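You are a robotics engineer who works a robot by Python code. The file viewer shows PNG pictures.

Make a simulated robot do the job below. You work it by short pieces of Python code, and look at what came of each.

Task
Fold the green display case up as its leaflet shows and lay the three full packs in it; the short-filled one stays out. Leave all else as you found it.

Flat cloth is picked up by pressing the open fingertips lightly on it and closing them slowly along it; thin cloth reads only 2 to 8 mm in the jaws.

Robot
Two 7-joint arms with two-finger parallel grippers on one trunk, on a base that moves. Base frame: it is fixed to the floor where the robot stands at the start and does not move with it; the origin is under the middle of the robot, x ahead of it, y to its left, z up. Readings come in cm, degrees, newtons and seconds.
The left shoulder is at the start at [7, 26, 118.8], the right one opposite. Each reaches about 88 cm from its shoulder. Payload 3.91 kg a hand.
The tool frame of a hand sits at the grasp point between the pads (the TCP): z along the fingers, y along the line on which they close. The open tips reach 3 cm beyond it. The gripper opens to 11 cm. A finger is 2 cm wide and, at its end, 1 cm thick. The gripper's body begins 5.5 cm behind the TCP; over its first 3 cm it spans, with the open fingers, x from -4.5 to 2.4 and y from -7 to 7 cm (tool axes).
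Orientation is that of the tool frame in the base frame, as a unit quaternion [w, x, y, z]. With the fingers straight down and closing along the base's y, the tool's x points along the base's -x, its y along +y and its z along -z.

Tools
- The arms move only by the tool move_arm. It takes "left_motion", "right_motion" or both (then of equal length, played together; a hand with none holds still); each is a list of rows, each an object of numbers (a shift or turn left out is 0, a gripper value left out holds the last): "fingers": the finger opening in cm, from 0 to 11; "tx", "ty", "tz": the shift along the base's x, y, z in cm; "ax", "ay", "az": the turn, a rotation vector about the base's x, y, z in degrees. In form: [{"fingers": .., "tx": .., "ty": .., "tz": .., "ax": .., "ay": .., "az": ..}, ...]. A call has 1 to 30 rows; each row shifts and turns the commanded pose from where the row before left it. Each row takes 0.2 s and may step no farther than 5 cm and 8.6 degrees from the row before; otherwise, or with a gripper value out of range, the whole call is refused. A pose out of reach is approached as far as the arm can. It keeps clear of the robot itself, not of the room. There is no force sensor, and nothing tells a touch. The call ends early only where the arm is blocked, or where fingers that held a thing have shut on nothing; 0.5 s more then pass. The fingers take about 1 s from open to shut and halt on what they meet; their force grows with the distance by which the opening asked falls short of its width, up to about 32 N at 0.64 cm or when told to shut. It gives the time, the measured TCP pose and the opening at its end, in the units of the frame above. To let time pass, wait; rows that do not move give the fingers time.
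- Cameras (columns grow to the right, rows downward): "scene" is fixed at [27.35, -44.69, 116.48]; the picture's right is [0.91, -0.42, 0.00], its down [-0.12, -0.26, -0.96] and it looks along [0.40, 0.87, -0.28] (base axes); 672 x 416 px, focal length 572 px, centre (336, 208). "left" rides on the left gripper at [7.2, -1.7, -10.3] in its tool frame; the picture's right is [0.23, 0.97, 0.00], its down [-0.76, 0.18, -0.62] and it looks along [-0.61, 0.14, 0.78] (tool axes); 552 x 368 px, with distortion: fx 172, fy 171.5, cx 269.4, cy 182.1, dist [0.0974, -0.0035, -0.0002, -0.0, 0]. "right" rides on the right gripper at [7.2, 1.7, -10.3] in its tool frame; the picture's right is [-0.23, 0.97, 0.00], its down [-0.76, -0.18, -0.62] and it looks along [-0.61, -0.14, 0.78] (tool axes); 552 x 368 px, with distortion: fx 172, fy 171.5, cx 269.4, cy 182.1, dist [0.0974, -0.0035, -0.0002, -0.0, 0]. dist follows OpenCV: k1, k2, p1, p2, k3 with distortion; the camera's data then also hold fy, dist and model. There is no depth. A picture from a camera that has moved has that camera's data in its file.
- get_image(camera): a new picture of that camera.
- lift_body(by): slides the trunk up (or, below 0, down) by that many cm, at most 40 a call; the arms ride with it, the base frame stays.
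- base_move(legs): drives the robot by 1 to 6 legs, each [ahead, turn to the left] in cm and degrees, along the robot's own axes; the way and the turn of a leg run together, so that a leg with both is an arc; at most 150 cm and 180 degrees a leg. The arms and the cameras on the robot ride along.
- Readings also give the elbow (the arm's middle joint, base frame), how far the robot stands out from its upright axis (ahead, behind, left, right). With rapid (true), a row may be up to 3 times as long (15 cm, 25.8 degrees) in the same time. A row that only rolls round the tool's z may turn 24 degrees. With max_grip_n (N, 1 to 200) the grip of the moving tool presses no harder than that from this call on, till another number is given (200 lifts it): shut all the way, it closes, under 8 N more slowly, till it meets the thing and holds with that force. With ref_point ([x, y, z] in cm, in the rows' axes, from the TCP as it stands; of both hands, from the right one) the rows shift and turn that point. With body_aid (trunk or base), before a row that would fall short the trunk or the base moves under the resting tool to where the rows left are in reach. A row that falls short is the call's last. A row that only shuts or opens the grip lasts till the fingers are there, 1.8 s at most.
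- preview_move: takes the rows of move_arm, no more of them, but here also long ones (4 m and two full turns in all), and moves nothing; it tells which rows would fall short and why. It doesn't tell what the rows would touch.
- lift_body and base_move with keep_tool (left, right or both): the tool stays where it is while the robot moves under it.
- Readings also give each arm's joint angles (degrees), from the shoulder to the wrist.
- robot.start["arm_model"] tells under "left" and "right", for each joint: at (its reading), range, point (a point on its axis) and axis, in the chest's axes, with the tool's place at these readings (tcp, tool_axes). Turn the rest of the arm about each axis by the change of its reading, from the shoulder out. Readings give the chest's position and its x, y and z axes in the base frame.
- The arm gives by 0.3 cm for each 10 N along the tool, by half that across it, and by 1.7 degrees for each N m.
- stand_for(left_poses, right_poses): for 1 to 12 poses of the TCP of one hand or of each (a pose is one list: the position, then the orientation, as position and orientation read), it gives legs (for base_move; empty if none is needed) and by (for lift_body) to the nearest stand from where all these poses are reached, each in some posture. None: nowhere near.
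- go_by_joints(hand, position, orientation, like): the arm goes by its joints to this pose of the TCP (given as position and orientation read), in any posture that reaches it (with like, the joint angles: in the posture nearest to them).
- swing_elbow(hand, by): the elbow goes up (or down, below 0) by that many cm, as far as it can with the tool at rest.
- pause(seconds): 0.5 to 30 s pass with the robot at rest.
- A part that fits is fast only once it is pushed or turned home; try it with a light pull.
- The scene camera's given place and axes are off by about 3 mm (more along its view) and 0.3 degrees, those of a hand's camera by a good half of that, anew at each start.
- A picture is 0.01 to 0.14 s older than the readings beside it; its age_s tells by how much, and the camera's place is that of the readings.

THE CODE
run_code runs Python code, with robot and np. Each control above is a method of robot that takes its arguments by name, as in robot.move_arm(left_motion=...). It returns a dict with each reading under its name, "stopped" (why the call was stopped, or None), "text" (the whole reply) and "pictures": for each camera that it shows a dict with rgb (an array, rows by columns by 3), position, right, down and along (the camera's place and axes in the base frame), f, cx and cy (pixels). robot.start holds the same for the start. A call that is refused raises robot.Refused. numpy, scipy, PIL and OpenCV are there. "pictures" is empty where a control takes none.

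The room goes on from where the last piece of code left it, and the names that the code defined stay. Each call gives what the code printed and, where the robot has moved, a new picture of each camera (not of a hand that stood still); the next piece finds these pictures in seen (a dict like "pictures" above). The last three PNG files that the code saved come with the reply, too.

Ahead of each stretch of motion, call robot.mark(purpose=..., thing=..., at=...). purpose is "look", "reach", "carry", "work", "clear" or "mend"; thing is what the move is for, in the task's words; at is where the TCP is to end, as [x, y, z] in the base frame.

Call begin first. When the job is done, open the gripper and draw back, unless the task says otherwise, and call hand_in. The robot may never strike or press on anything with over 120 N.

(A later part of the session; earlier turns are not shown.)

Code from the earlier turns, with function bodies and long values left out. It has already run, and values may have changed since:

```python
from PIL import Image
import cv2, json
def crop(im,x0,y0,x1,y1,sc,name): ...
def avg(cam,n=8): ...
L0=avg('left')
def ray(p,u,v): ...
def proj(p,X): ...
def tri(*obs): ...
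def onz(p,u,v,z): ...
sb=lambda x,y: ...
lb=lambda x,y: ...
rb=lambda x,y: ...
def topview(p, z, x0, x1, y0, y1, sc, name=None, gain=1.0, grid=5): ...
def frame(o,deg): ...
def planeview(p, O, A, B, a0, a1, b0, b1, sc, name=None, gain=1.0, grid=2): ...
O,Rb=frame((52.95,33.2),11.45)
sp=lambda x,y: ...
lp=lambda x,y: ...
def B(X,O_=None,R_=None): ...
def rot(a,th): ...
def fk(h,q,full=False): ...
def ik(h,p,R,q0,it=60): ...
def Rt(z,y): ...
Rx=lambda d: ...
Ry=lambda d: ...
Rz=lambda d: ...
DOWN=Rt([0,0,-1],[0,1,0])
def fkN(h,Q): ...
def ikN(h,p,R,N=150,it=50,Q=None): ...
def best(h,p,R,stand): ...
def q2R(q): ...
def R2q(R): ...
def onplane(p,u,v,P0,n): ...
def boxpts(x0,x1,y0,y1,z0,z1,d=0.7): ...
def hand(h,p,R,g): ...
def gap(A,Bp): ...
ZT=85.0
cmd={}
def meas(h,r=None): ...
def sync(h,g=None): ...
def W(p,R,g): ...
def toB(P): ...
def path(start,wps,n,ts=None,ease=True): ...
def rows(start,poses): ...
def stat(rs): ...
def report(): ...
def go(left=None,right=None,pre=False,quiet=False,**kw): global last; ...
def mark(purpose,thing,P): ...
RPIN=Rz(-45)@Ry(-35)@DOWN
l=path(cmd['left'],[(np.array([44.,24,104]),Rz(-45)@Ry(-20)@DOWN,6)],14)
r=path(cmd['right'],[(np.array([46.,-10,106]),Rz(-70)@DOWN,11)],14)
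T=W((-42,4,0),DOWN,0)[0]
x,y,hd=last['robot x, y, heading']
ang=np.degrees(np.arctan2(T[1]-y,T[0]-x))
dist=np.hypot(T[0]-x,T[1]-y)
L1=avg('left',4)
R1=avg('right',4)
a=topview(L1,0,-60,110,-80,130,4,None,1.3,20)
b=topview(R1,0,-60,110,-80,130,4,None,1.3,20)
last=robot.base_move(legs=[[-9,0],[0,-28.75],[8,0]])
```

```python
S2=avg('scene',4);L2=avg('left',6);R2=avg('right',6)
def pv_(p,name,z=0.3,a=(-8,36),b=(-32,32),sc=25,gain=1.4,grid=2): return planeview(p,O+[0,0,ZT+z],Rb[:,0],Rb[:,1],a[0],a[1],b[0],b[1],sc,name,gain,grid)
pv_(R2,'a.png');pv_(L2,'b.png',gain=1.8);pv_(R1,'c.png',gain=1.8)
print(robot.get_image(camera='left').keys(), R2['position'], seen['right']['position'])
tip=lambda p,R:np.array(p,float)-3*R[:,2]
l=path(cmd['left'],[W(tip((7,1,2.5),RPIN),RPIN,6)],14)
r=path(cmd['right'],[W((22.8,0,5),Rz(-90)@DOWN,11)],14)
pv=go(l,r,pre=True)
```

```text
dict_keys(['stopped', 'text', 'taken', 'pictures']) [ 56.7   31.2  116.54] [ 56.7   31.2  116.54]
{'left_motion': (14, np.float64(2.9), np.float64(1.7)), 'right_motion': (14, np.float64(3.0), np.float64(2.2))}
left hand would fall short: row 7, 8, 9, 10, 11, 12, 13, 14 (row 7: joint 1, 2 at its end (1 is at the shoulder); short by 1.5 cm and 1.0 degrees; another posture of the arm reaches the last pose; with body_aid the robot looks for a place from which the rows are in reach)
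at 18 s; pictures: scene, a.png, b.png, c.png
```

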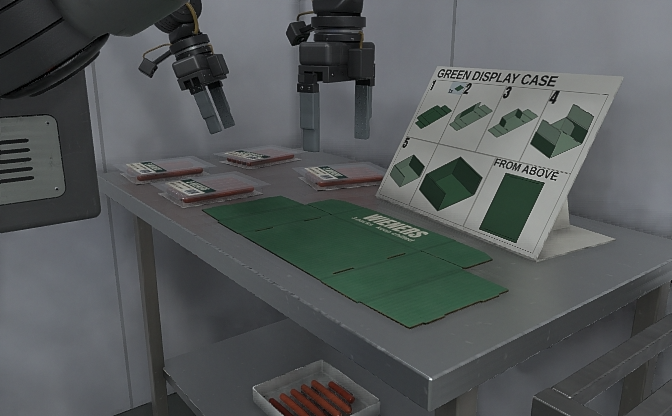

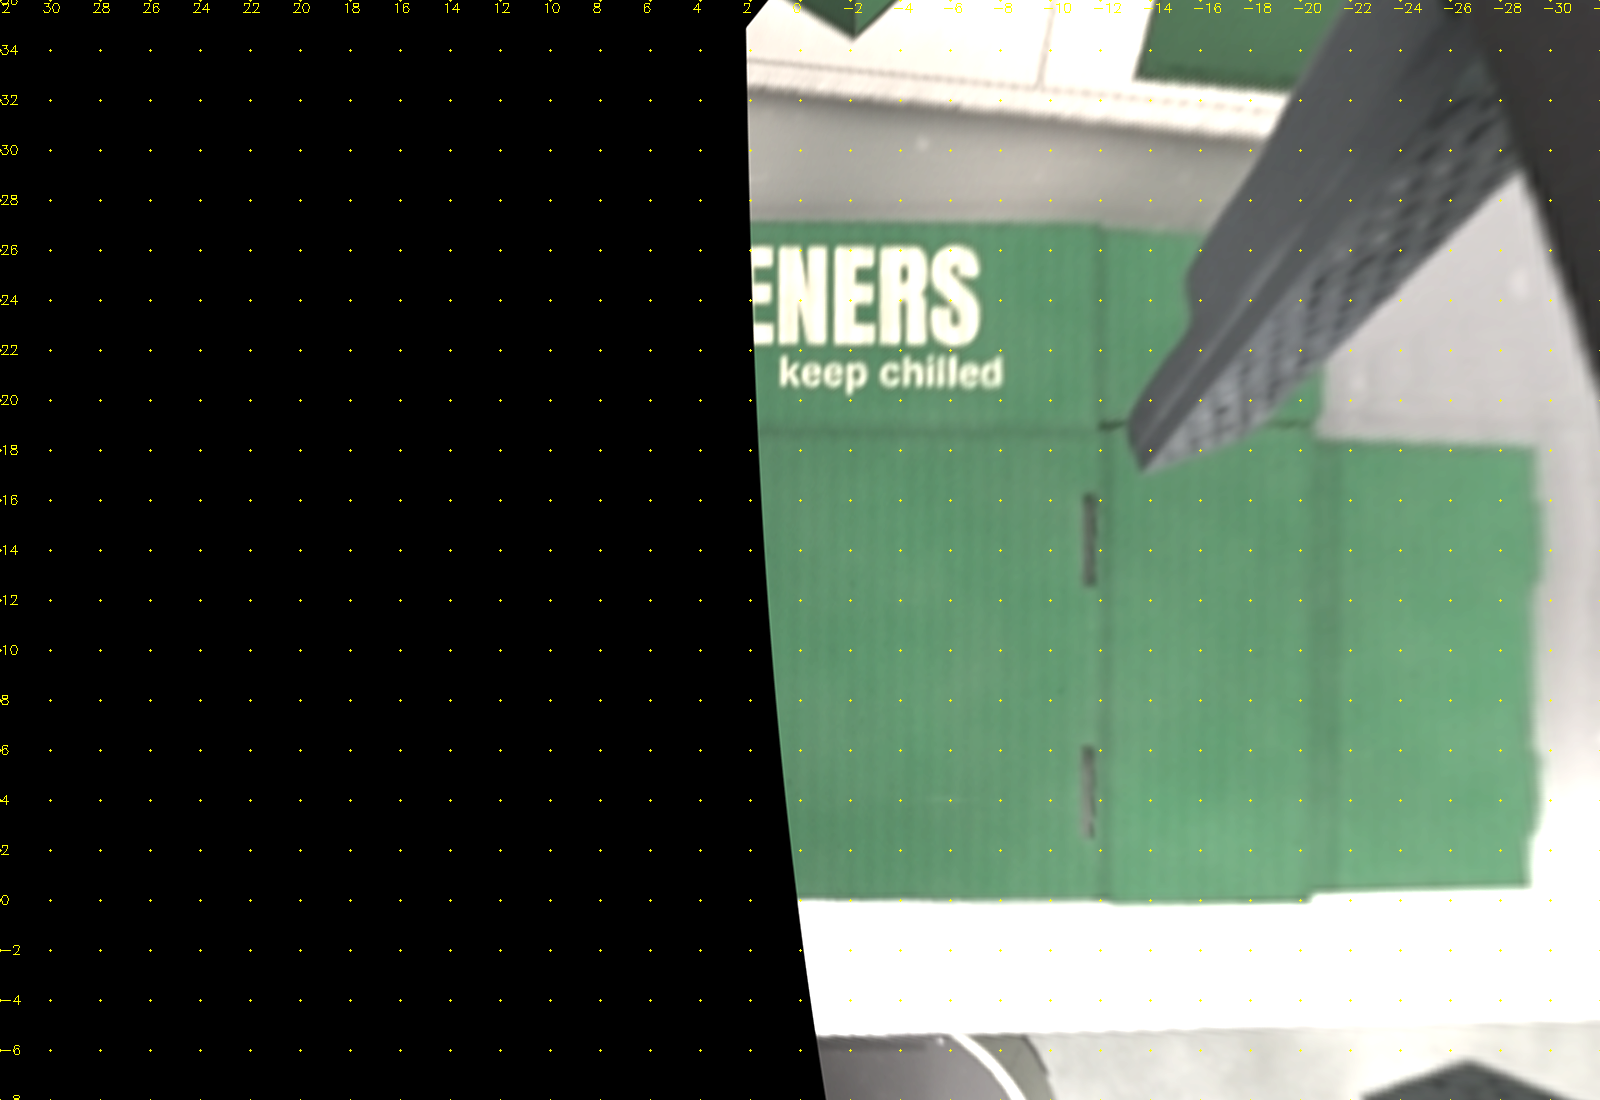

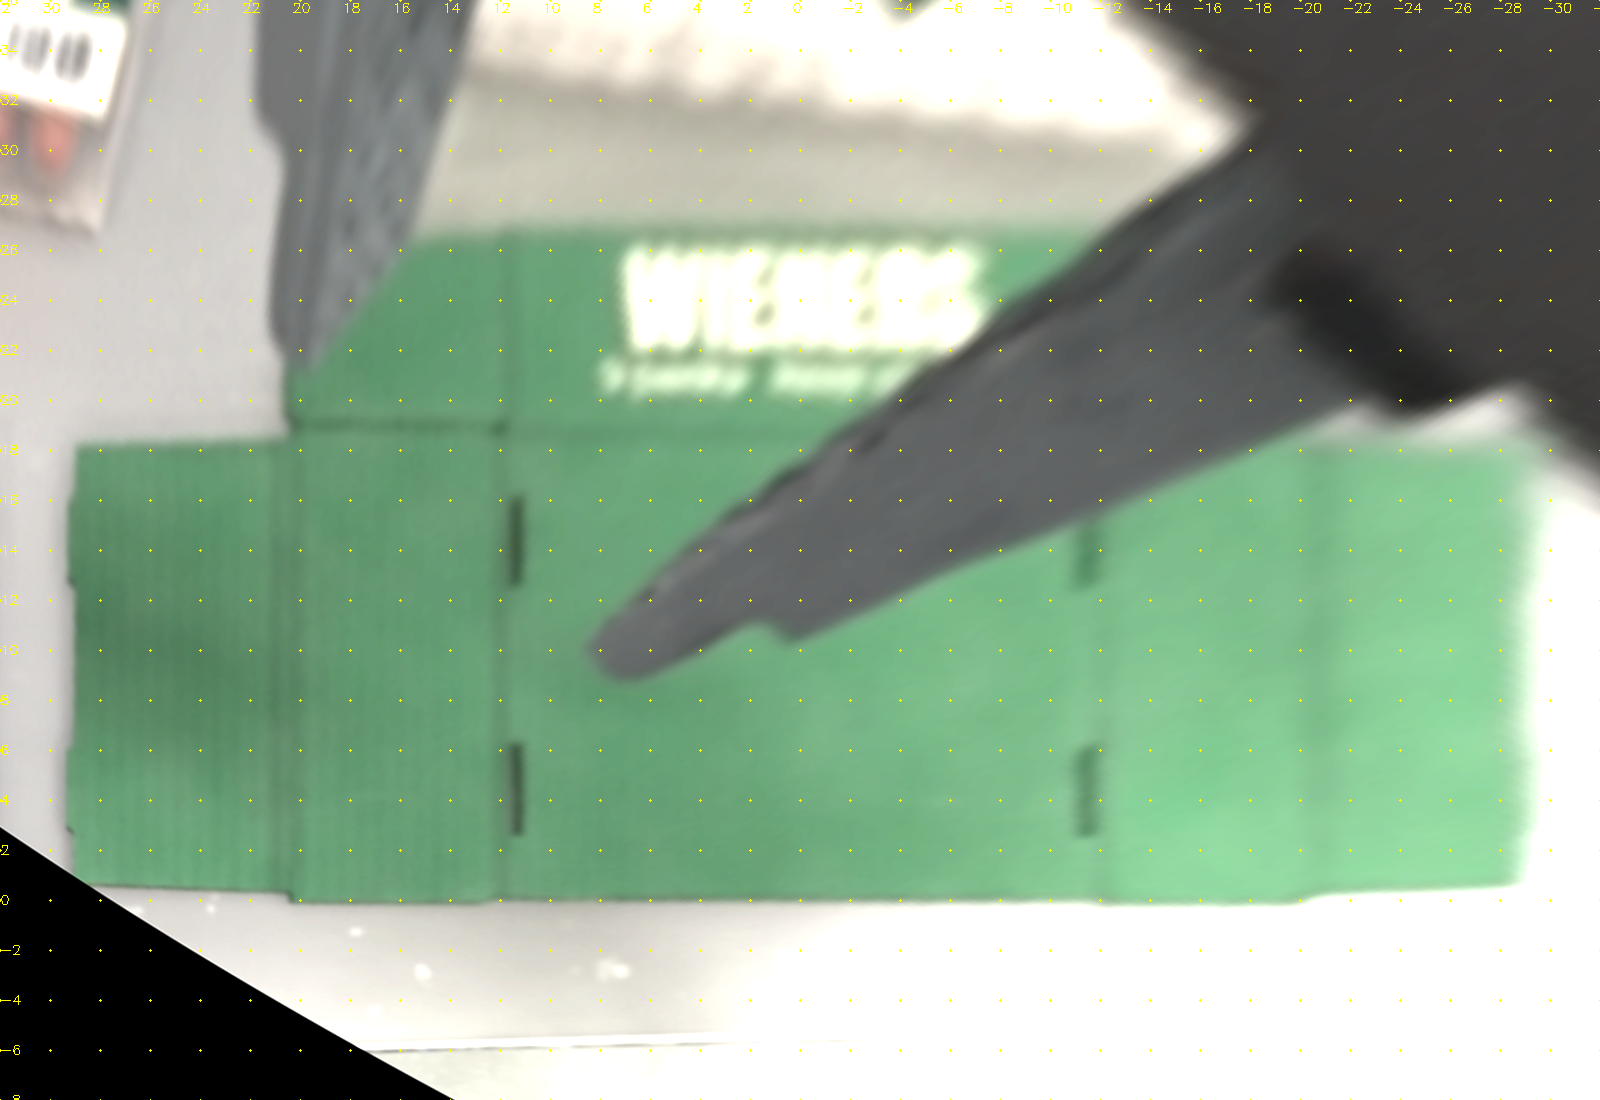

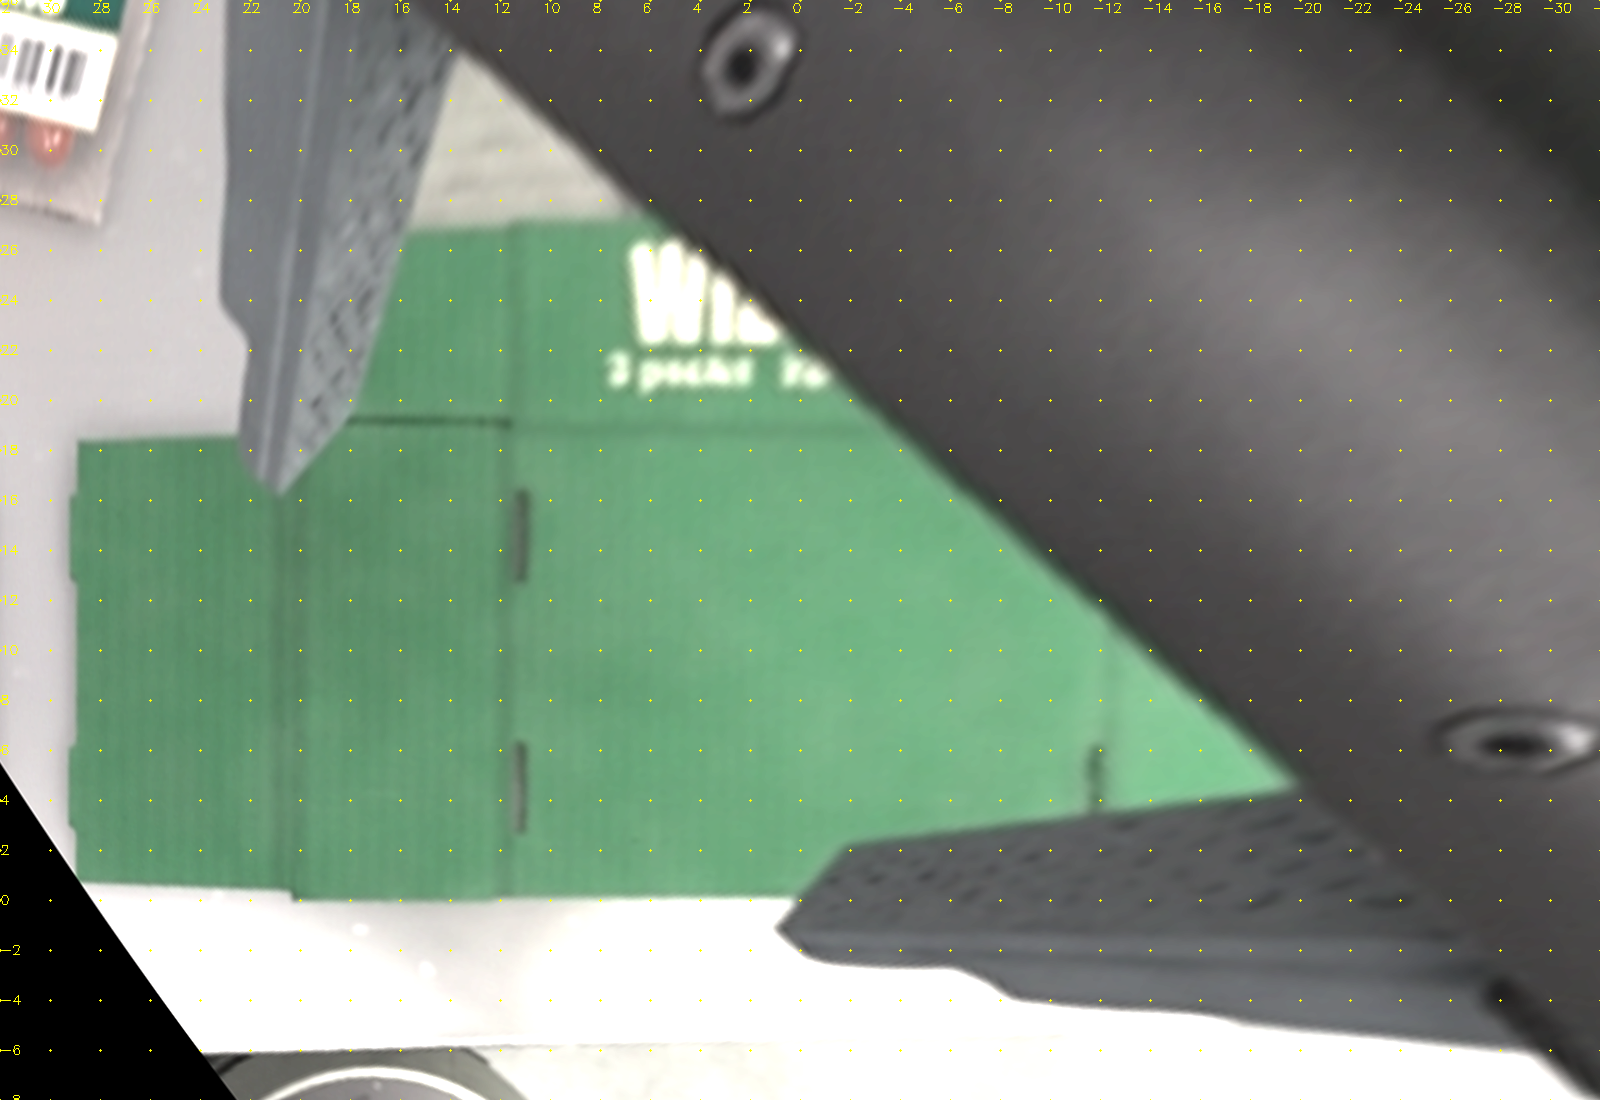

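```python
O=O+Rb@np.array([0,-0.12,0])
stand=(-41.7,0.1,-0.25,118.9)
pp=tip((6,5,9),RPIN);bq=best('left',pp,RPIN,stand);print(bq, best('left',tip((7,1,0.8),RPIN),RPIN,stand))
Pw=W(pp,RPIN,6)
mark('reach','green display case',W(tip((7,1,0.8),RPIN),RPIN,6))
try:
    last=robot.go_by_joints(hand='left',position=Pw[0].tolist(),orientation=[float(x) for x in R2q(Pw[1])],like=[92,15,-100,120,-57,-35,135])
    cmd['left']=Pw;print(last['text']);report()
except robot.Refused as e: print('refused',e)
```

```text
(12, [95, 26, -95, 131, -66, -29, 146], [42, 40, 3]) (23, [82, 20, -98, 120, -59, -39, 134], [43, 36, -5])
refused it found no way there; nothing moved
at 18 s; pictures: scene
```

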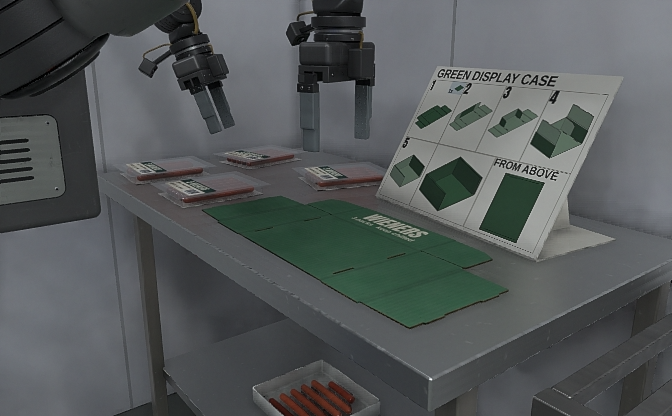

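```python
q0=np.array(last['left_joint angles'])
def c2b(p): return Rz(stand[2])@p+[stand[0],stand[1],stand[3]-ZT]
def b2c(p,R): Rc=Rz(stand[2]);return Rc.T@(np.array(p)-[stand[0],stand[1],stand[3]-ZT]),Rc.T@R
def jpath(h,qa,qb,show=True):
    Q=np.linspace(qa,qb,11);P_,R_,pts,_=fkN(h,Q);a,b=P_[0],P_[-1];t=np.clip((P_-a)@(b-a)/((b-a)@(b-a)+1e-9),0,1)
    dev=np.linalg.norm(P_-a-t[:,None]*(b-a),axis=1).max();sink=min(a[2],b[2])-P_[:,2].min()
    if show:
        for p in P_: print(c2b(p).round())
    return round(dev,1),round(sink,1)
print(jpath('left',q0,np.array(bq[1],float)))
for tp in [(2,24,17),(2,18,15),(0,30,17),(4,12,12),(-2,36,17)]:
  for R in(RPIN,Rz(-45)@Ry(-20)@DOWN,Rz(-60)@Ry(-40)@DOWN):
    Q,mg,el=ikN('left',*b2c(tp,R),N=300)
    res=sorted([(jpath('left',q0,q,False),q.round().astype(int).tolist()) for q,m in zip(Q,mg) if q[1]<85 and m>3],key=lambda a:a[0][0]+2*a[0][1])
    print(tp,res[:1])
```

```text
[ 2. 24. 19.]
[ 4. 34. 21.]
[ 3. 41. 21.]
[ 2. 44. 19.]
[ 2. 43. 15.]
[ 3. 38. 11.]
[ 4. 30. 10.]
[ 5. 22. 10.]
[ 6. 15. 10.]
[ 5.  9. 11.]
[ 5.  6. 12.]
(np.float64(20.0), np.float64(2.4))
(2, 24, 17) []
(2, 24, 17) [((np.float64(18.7), np.float64(1.8)), [136, 41, -139, 136, -41, 0, 132])]
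(2, 24, 17) [((np.float64(18.9), np.float64(0.9)), [63, 60, -41, 138, -78, 1, 103])]
(2, 18, 15) []
(2, 18, 15) [((np.float64(16.8), np.float64(1.2)), [134, 26, -142, 136, -31, -6, 141])]
(2, 18, 15) [((np.float64(17.8), np.float64(0.0)), [127, 46, -143, 138, -18, -13, 106])]
(0, 30, 17) []
(0, 30, 17) [((np.float64(14.9), np.float64(2.4)), [138, 55, -137, 138, -50, 3, 122])]
(0, 30, 17) [((np.float64(13.0), np.float64(0.0)), [50, 71, -29, 137, -75, 8, 94])]
(4, 12, 12) [((np.float64(16.7), np.float64(0.2)), [125, 22, -144, 136, -18, -28, 137])]
(4, 12, 12) [((np.float64(16.1), np.float64(0.8)), [129, 13, -143, 129, -25, -9, 147])]
(4, 12, 12) [((np.float64(17.0), np.float64(0.0)), [120, 32, -143, 133, -10, -20, 111])]
(-2, 36, 17) [((np.float64(7.9), np.float64(0.0)), [36, 77, -10, 141, -81, 6, 104])]
(-2, 36, 17) [((np.float64(12.1), np.float64(1.3)), [102, 74, -83, 138, -81, 9, 113])]
(-2, 36, 17) [((np.float64(6.7), np.float64(0.0)), [23, 82, -6, 133, -68, 15, 82])]
at 18 s; pictures: none, as the robot has not moved
```

```python
pp=np.array([4.5,10,11.])
Q,mg,el=ikN('left',*b2c(pp,RPIN),N=500)
res=sorted([(jpath('left',q0,q,False),int(m),q.round().astype(int).tolist()) for q,m in zip(Q,mg) if q[1]<85 and m>8],key=lambda a:a[0][0]+2*a[0][1])
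print(res[:3])
Pw=W(pp,RPIN,6)
try:
    last=robot.go_by_joints(hand='left',position=Pw[0].tolist(),orientation=[float(x) for x in R2q(Pw[1])],like=res[0][2])
    cmd['left']=Pw;print(last['text']);report()
except robot.Refused as e: print('refused',e)
```

```text
[((np.float64(17.2), np.float64(0.0)), 8, [121, 20, -139, 134, -22, -29, 140]), ((np.float64(17.3), np.float64(0.0)), 9, [120, 21, -138, 134, -24, -29, 140]), ((np.float64(17.4), np.float64(0.0)), 10, [120, 21, -137, 134, -25, -29, 140])]
refused it found no way there; nothing moved
at 18 s; pictures: scene
```

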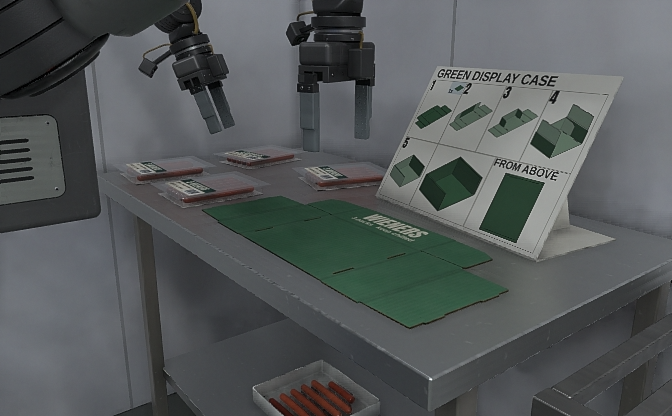

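```python
done=False
for pp,R in [((5,12,16),RPIN),((4,18,18),Rz(-60)@Ry(-35)@DOWN),((3,24,19),Rz(-50)@Ry(-25)@DOWN),((1,30,19),Rz(-60)@Ry(-35)@DOWN),((-1,35,19),Rz(-50)@Ry(-25)@DOWN)]:
    Q,mg,el=ikN('left',*b2c(pp,R),N=500)
    res=sorted([(jpath('left',q0,q,False),int(m),q.round().astype(int).tolist()) for q,m in zip(Q,mg) if q[1]<82 and m>4],key=lambda a:a[0][0]+2*a[0][1])
    if not res: print(pp,'none');continue
    Pw=W(pp,R,6)
    for c in (res[0],res[len(res)//2]):
        try:
            last=robot.go_by_joints(hand='left',position=Pw[0].tolist(),orientation=[float(x) for x in R2q(Pw[1])],like=c[2])
            cmd['left']=Pw;print(pp,c,last['text']);report();done=True;break
        except robot.Refused as e: print(pp,c,'refused',e)
    if done: break
```

```text
(5, 12, 16) ((np.float64(16.5), np.float64(0.6)), 4, [131, 22, -143, 135, -19, -21, 140]) refused it found no way there; nothing moved
(5, 12, 16) ((np.float64(19.0), np.float64(1.9)), 8, [109, 36, -105, 135, -55, -20, 142]) refused it found no way there; nothing moved
(4, 18, 18) ((np.float64(17.7), np.float64(0.7)), 4, [134, 40, -143, 134, -21, -4, 113]) refused it found no way there; nothing moved
(4, 18, 18) ((np.float64(19.4), np.float64(1.8)), 9, [100, 52, -89, 134, -60, -3, 114]) t: 23.2
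left_position: [53.28, 51.55, 103.03]
left_orientation: [0.273, 0.392, 0.87, -0.124]
left_finger_gap: 6.02
left_joint angles: [97.8, 52.2, -85.1, 134.7, -62.6, -3.2, 114.9]
left_elbow: [33.63, 84.21, 122.5]
right_position: [59.16, 24.17, 106.13]
right_orientation: [-0.001, 0.493, 0.87, 0.001]
right_finger_gap: 11.0
right_joint angles: [121.8, 14.9, -106.9, 112.0, -70.5, 25.3, -102.8]
right_elbow: [57.27, 0.37, 138.29]
trunk travel left (down, up): [-69.9, 24.1]
robot x, y, heading: [12.65, 24.81, 11.2]
stands out: [52.9, 28.4, 60.8, 39.4]
chest position: [12.19, 25.01, 118.85]
chest axes: [[0.981, 0.194, -0.0003], [-0.194, 0.981, -0.0002], [0.0002, 0.0003, 1.0]]
t 23.2 stopped None chest z 118.85
left [ 3.97 18.04 18.03] g 6.02 dev [-0.03  0.04  0.03] [0.  0.1 0. ] [97.8, 52.2, -85.1, 134.7, -62.6, -3.2, 114.9]
right [ 4.29 -9.96 21.13] g 11.0 dev [ 0.11  0.11 -0.08] [0.2 0.2 0. ] [121.8, 14.9, -106.9, 112.0, -70.5, 25.3, -102.8]
at 23 s; pictures: scene, left
```

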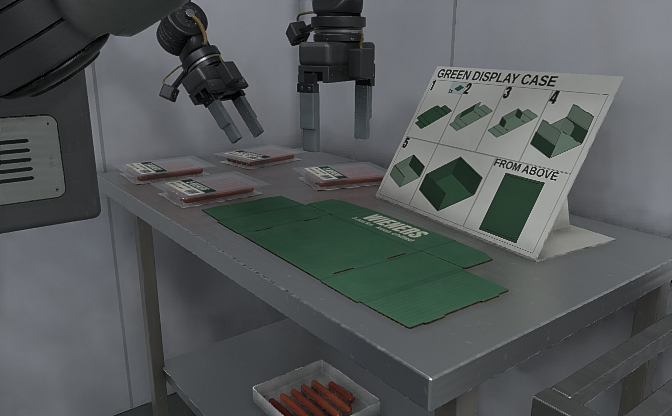

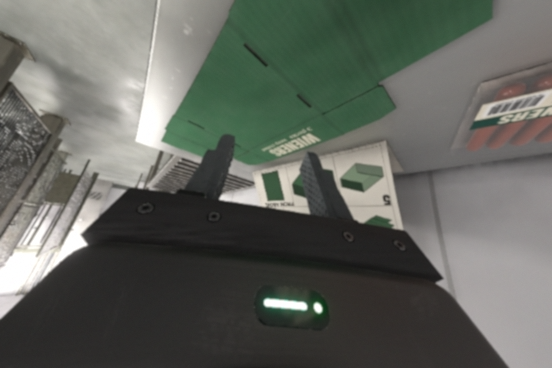

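```python
L3=avg('left',6)
Image.fromarray(L3['rgb'][135:235,245:410][::-1,::-1]).resize((1320,800),Image.LANCZOS).save('a.png')
RB=Ry(3.5)@Rz(-90)@DOWN
def rtcp(padtip,R,g): return np.array(padtip,float)-R@np.array([0,g/2,3.])
print(RB[:,1], best('right',rtcp((27.8,-3,0),RB,11),RB,stand),best('left',tip((7,-2,0.8),RPIN),RPIN,stand))
l=path(cmd['left'],[W(tip((7,-1,4),RPIN),RPIN,6),W(tip((7,-2,1.5),RPIN),RPIN,6)],14)
r=path(cmd['right'],[W(rtcp((27.5,-3.3,4.5),RB,11),RB,11),W(rtcp((27.8,-3,0.7),RB,11),RB,11)],14)
print(min(gap(hand('left',*a),hand('right',*b)) for a,b in zip(l,r)))
pv=go(l,r,pre=True)
```

```text
[ 9.98134798e-01  1.11022302e-16 -6.10485395e-02] (3, [92, -19, -135, 26, -71, 44, -130], [42, -12, -1]) (26, [89, 14, -107, 118, -53, -37, 139], [44, 32, -2])
5.8
{'left_motion': (14, np.float64(2.7), np.float64(1.9)), 'right_motion': (14, np.float64(3.2), np.float64(2.6))}
every row is in reach
at 23 s; pictures: scene, a.png
```

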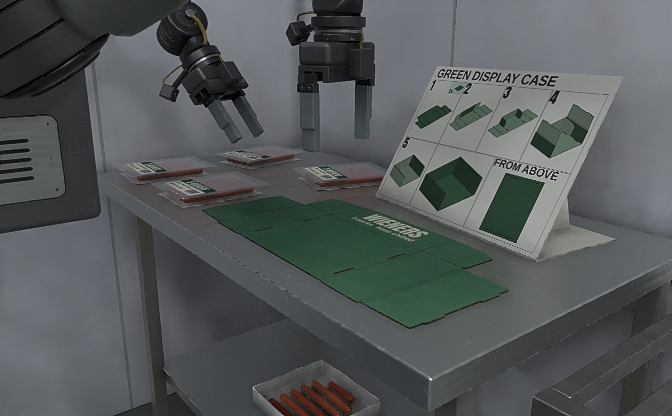

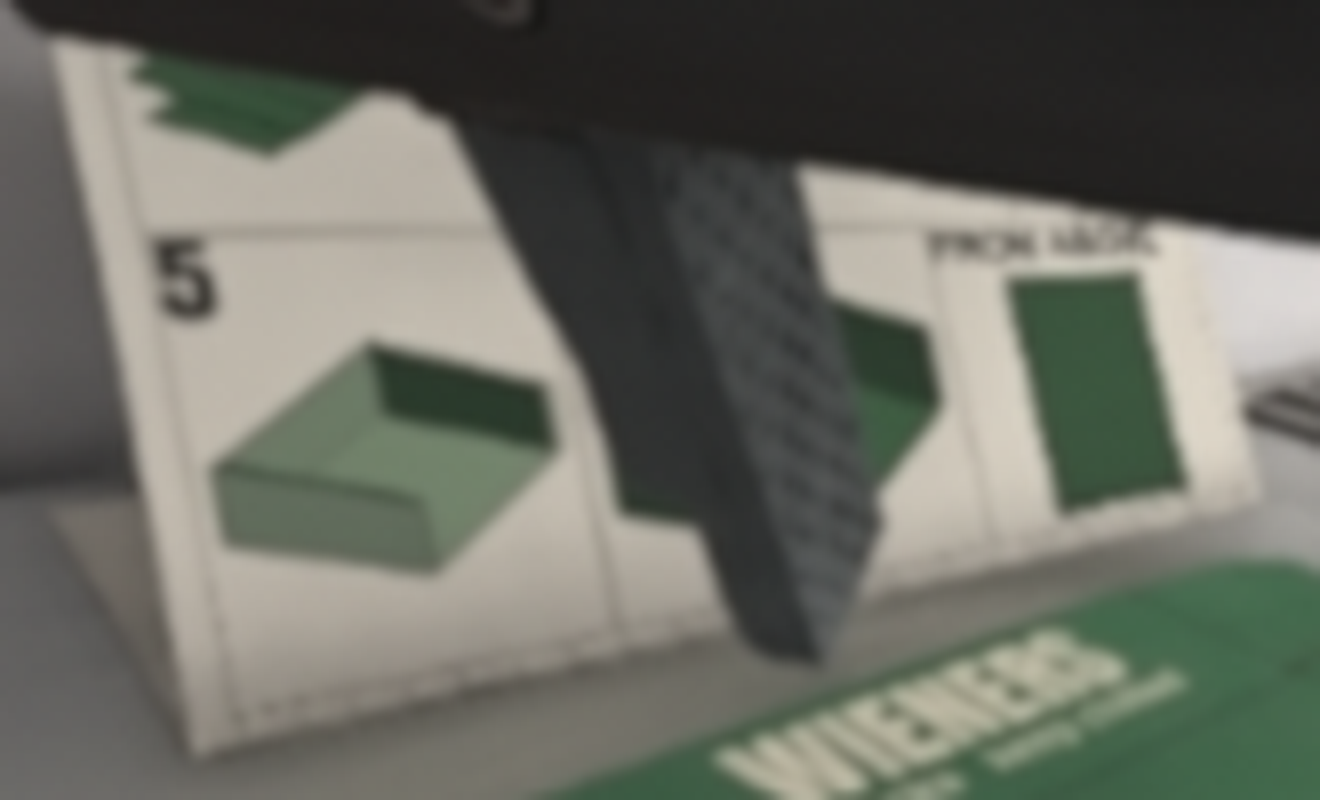

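```python
VB=-5.5
l=path(cmd['left'],[W(tip((7,-3.3,4),RPIN),RPIN,6),W(tip((7,-4.5,1.3),RPIN),RPIN,6)],14)
r=path(cmd['right'],[W(rtcp((27.5,VB-.3,4.5),RB,11),RB,11),W(rtcp((27.8,VB,0.5),RB,11),RB,11)],14)
print(min(gap(hand('left',*a),hand('right',*b)) for a,b in zip(l,r)))
pv=go(l,r,pre=True)
if 'every row' in pv['text']:
    mark('reach','back wall of the green display case',r[-1]);go(l,r)
```

```text
5.8
{'left_motion': (14, np.float64(3.0), np.float64(1.9)), 'right_motion': (14, np.float64(3.1), np.float64(2.6))}
every row is in reach
t 26.4 stopped None chest z 118.82
left [ 5.85 -3.34  3.72] g 6.02 dev [ 0.07 -0.06 -0.04] [0.2 0.2 0.1] [83.2, 10.8, -97.3, 114.8, -63.1, -38.5, 140.1]
right [22.64 -5.54  3.78] g 11.0 dev [ 0.14 -0.04 -0.05] [0.4 0.  0.1] [97.4, -11.4, -135.0, 43.9, -61.0, 40.7, -118.7]
at 26 s; pictures: scene, right, left
```

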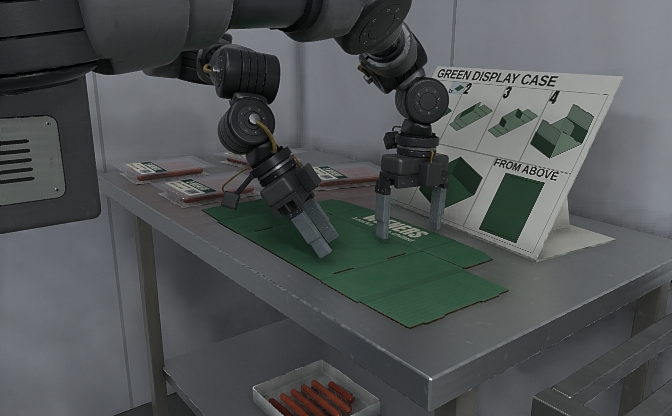

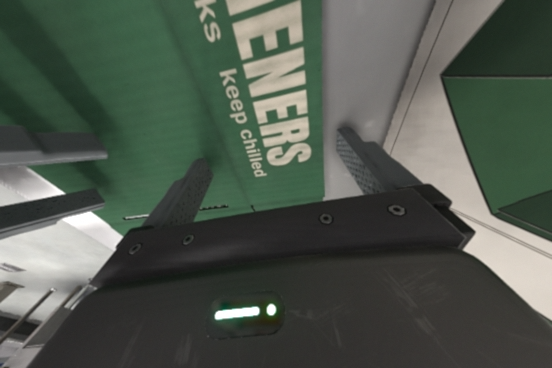

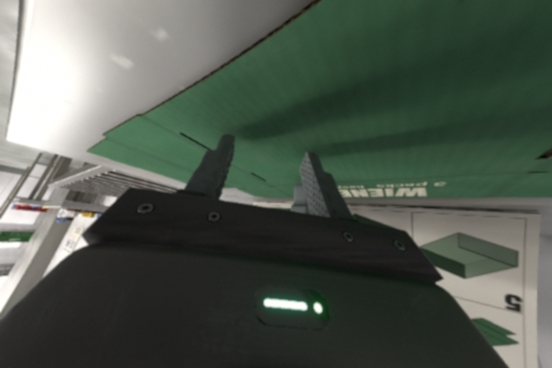

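```python
R4=avg('right',6);L4=avg('left',6)
def gray(im): return cv2.GaussianBlur(im.astype(np.float32).mean(2),(0,0),2)
for z in (0,0.1,0.2,0.3,0.4,0.5):
    a=gray(pv_(R2,None,z,(17,28.5),(-11,1),40,1,0));b=gray(pv_(R4,None,z,(17,28.5),(-11,1),40,1,0))
    M=np.eye(2,3,dtype=np.float32);cc,M=cv2.findTransformECC(a,b,M,cv2.MOTION_AFFINE)
    print(z,round(cc,3),M[:,:2].round(3).ravel(),((M@[240,230,1]-[240,230])/40).round(2))
pv_(R4,'a.png',0.3,(12,34),(-14,6),50,1.4,1)
crop(L4['rgb'],80,0,330,170,6,'b.png')
for u,v in[(336.5,129),(350,127)]: print(B(onplane(R4,u,v,W((0,-4.55,0),DOWN,0)[0],Rb[:,1])))
```

```text
0 0.98 [1.013 0.003 0.003 1.006] [0.33 0.25]
0.1 0.978 [1.009 0.002 0.004 1.001] [0.29 0.17]
0.2 0.977 [1.004 0.002 0.004 0.996] [0.24 0.09]
0.3 0.975 [1.    0.002 0.004 0.992] [0.2  0.01]
0.4 0.974 [0.996 0.002 0.004 0.988] [ 0.16 -0.07]
0.5 0.973 [0.992 0.002 0.004 0.983] [ 0.12 -0.15]
[28.06 -4.55 85.71]
[28.95 -4.55 85.84]
at 26 s; pictures: a.png, b.png
```

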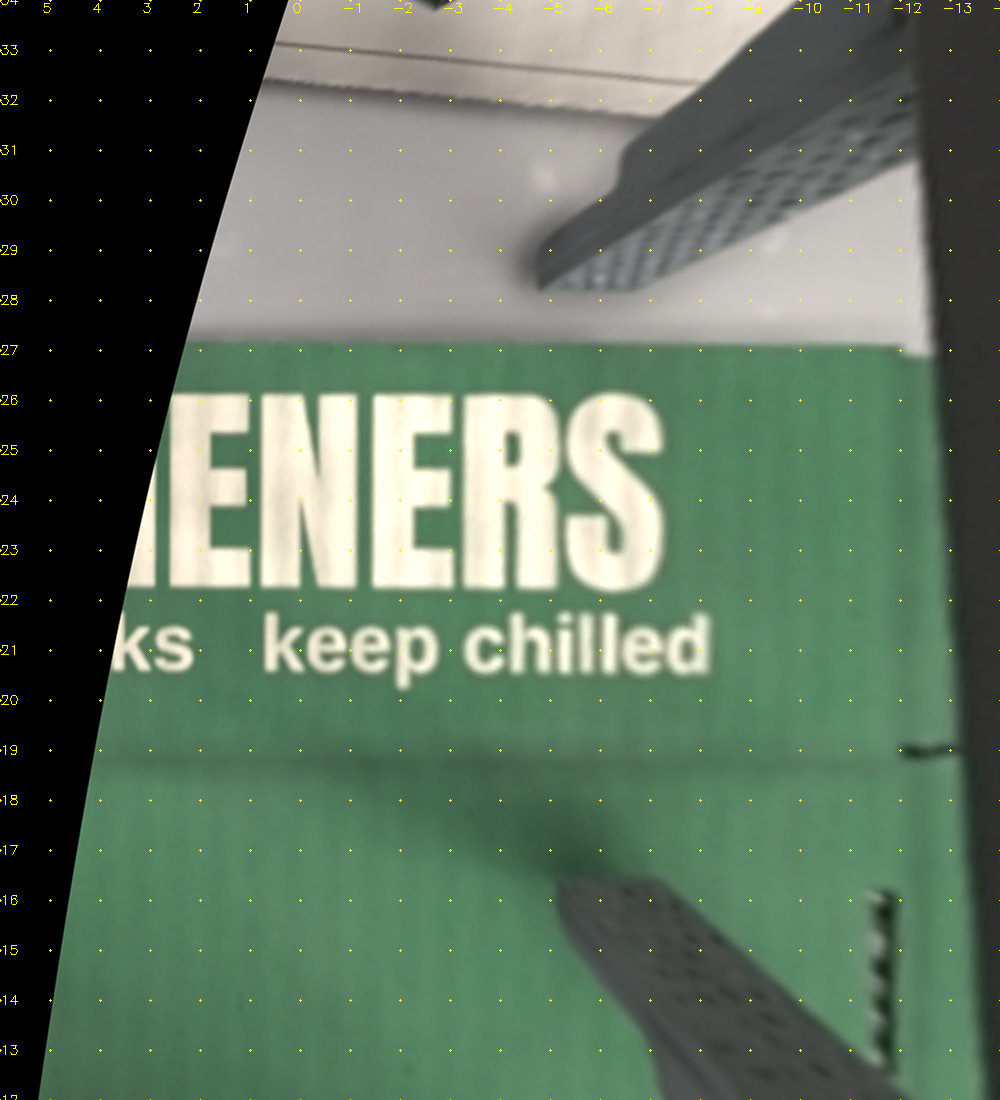

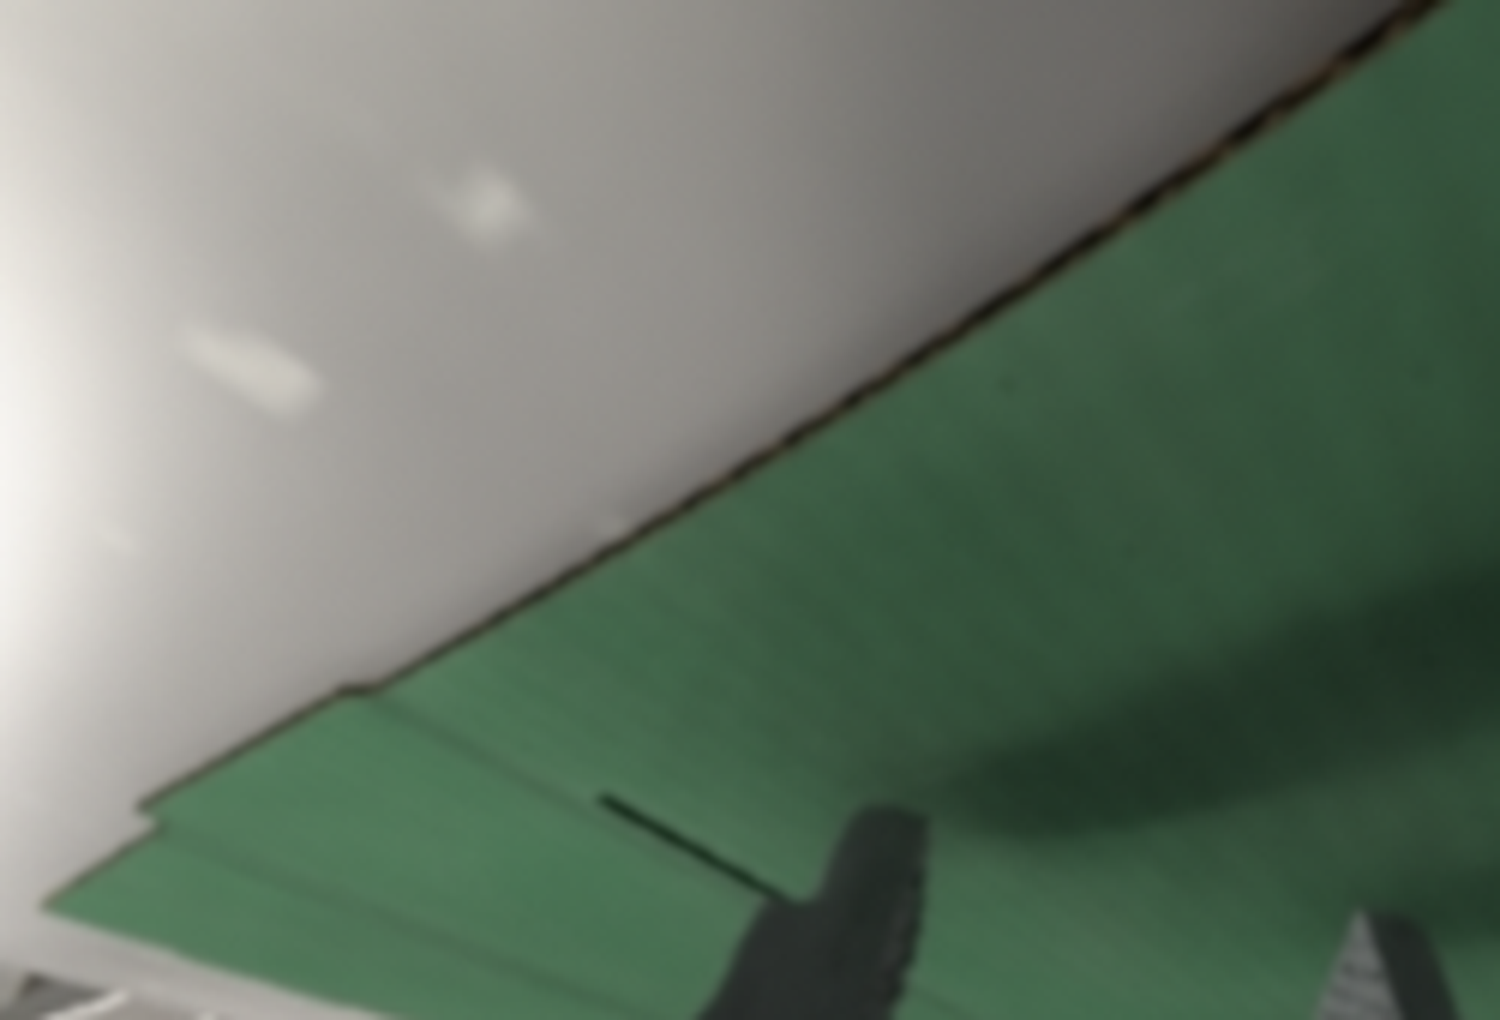

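```python
l=path(cmd['left'],[W(tip((7,-4.5,0.15),RPIN),RPIN,6)],4)
r=path(cmd['right'],[W(rtcp((27.4,VB,-0.3),RB,11),RB,11)],4)
mark('work','back wall of the green display case',r[-1]);go(l,r);
```

```text
t 27.5 stopped None chest z 118.89
left [ 5.73 -3.32  3.41] g 6.02 dev [-0.05 -0.03  0.8 ] [-0.5 -0.4  0.2] [82.7, 11.1, -98.5, 114.4, -60.9, -39.6, 138.6]
right [22.27 -5.53  3.24] g 11.0 dev [ 0.18 -0.03  0.21] [ 0.1 -0.9 -0. ] [97.2, -10.4, -133.5, 46.1, -60.7, 37.6, -117.6]
at 28 s; pictures: scene, right, left
```

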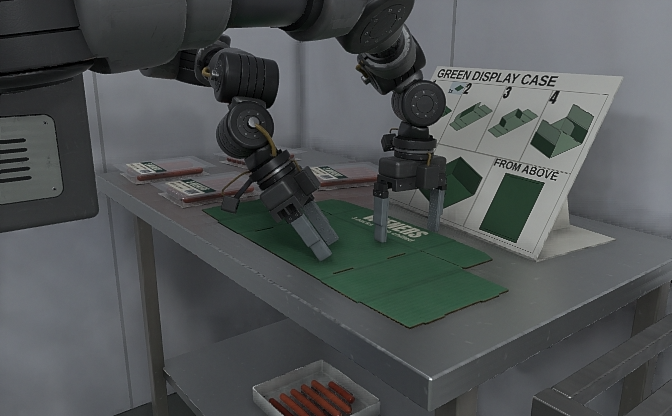

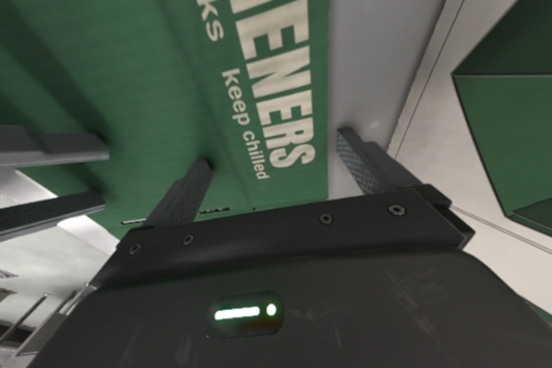

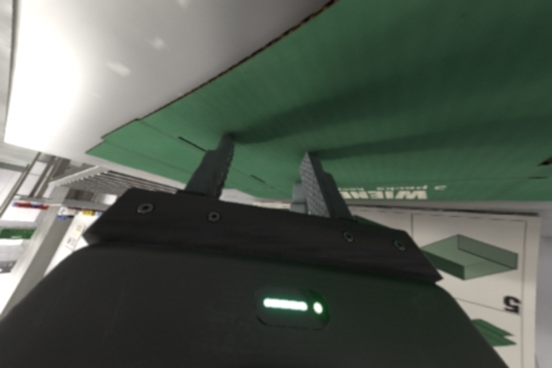

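```python
OFFR=np.array([0.14,-0.04,-0.05])
def backarc(th,dl=0.35,g=11,R=RB,rad=8.35,off=-0.16):
    t=np.radians(th);r_=rad-dl
    return W(rtcp(np.array([18.75+r_*np.cos(t)-off*np.sin(t),VB,0.2+r_*np.sin(t)+off*np.cos(t)])-OFFR,R,g),R,g)
r=[backarc(0,-0.3),backarc(0,0.05),backarc(0,0.35),backarc(0.5),backarc(3),backarc(7),backarc(12),backarc(18),backarc(24),backarc(30)]
pinP=W(tip((7,-4.5,0.4),RPIN),RPIN,6)
mark('work','back wall of the green display case',backarc(115))
go([pinP]*len(r),r);
```

```text
t 30.5 stopped None chest z 118.9
left [ 5.7  -3.34  3.42] g 6.02 dev [-0.09 -0.06  0.56] [-0.3 -0.2  0.1] [82.8, 11.0, -98.4, 114.5, -61.2, -39.4, 138.8]
right [20.49 -5.46  7.34] g 11.0 dev [ 0.18  0.   -0.1 ] [0.2 0.1 0.1] [102.1, -6.7, -126.2, 55.0, -66.2, 34.2, -116.3]
at 31 s; pictures: scene, right
```

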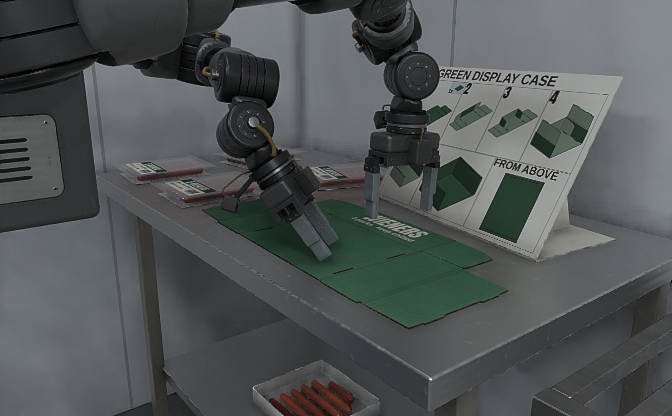

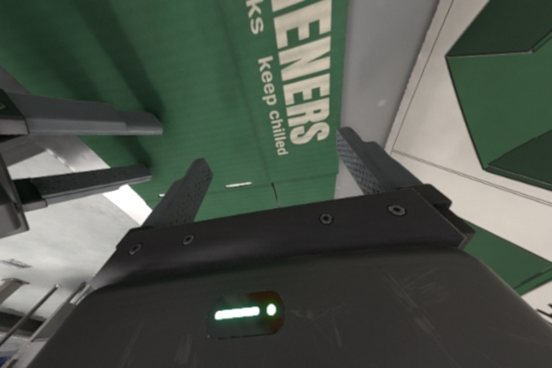

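```python
R5=avg('right',6);L5=avg('left',6);S5=avg('scene',6)
pv_(R5,'a.png',0.3,(12,34),(-14,6),50,1.4,1)
a=S2['rgb'][190:300,320:520];b=S5['rgb'][190:300,320:520]
Image.fromarray(np.clip(np.vstack([a,b])*1.8,0,255).astype(np.uint8)).resize((1200,1320),Image.LANCZOS).save('b.png')
a=L4['rgb'][150:230,320:552][::-1,::-1];b=L5['rgb'][150:230,320:552][::-1,::-1]
Image.fromarray(np.clip(np.vstack([a,b])*1.5,0,255).astype(np.uint8)).resize((232*6,960),Image.LANCZOS).save('c.png')
```

```text
at 31 s; pictures: a.png, b.png, c.png
```

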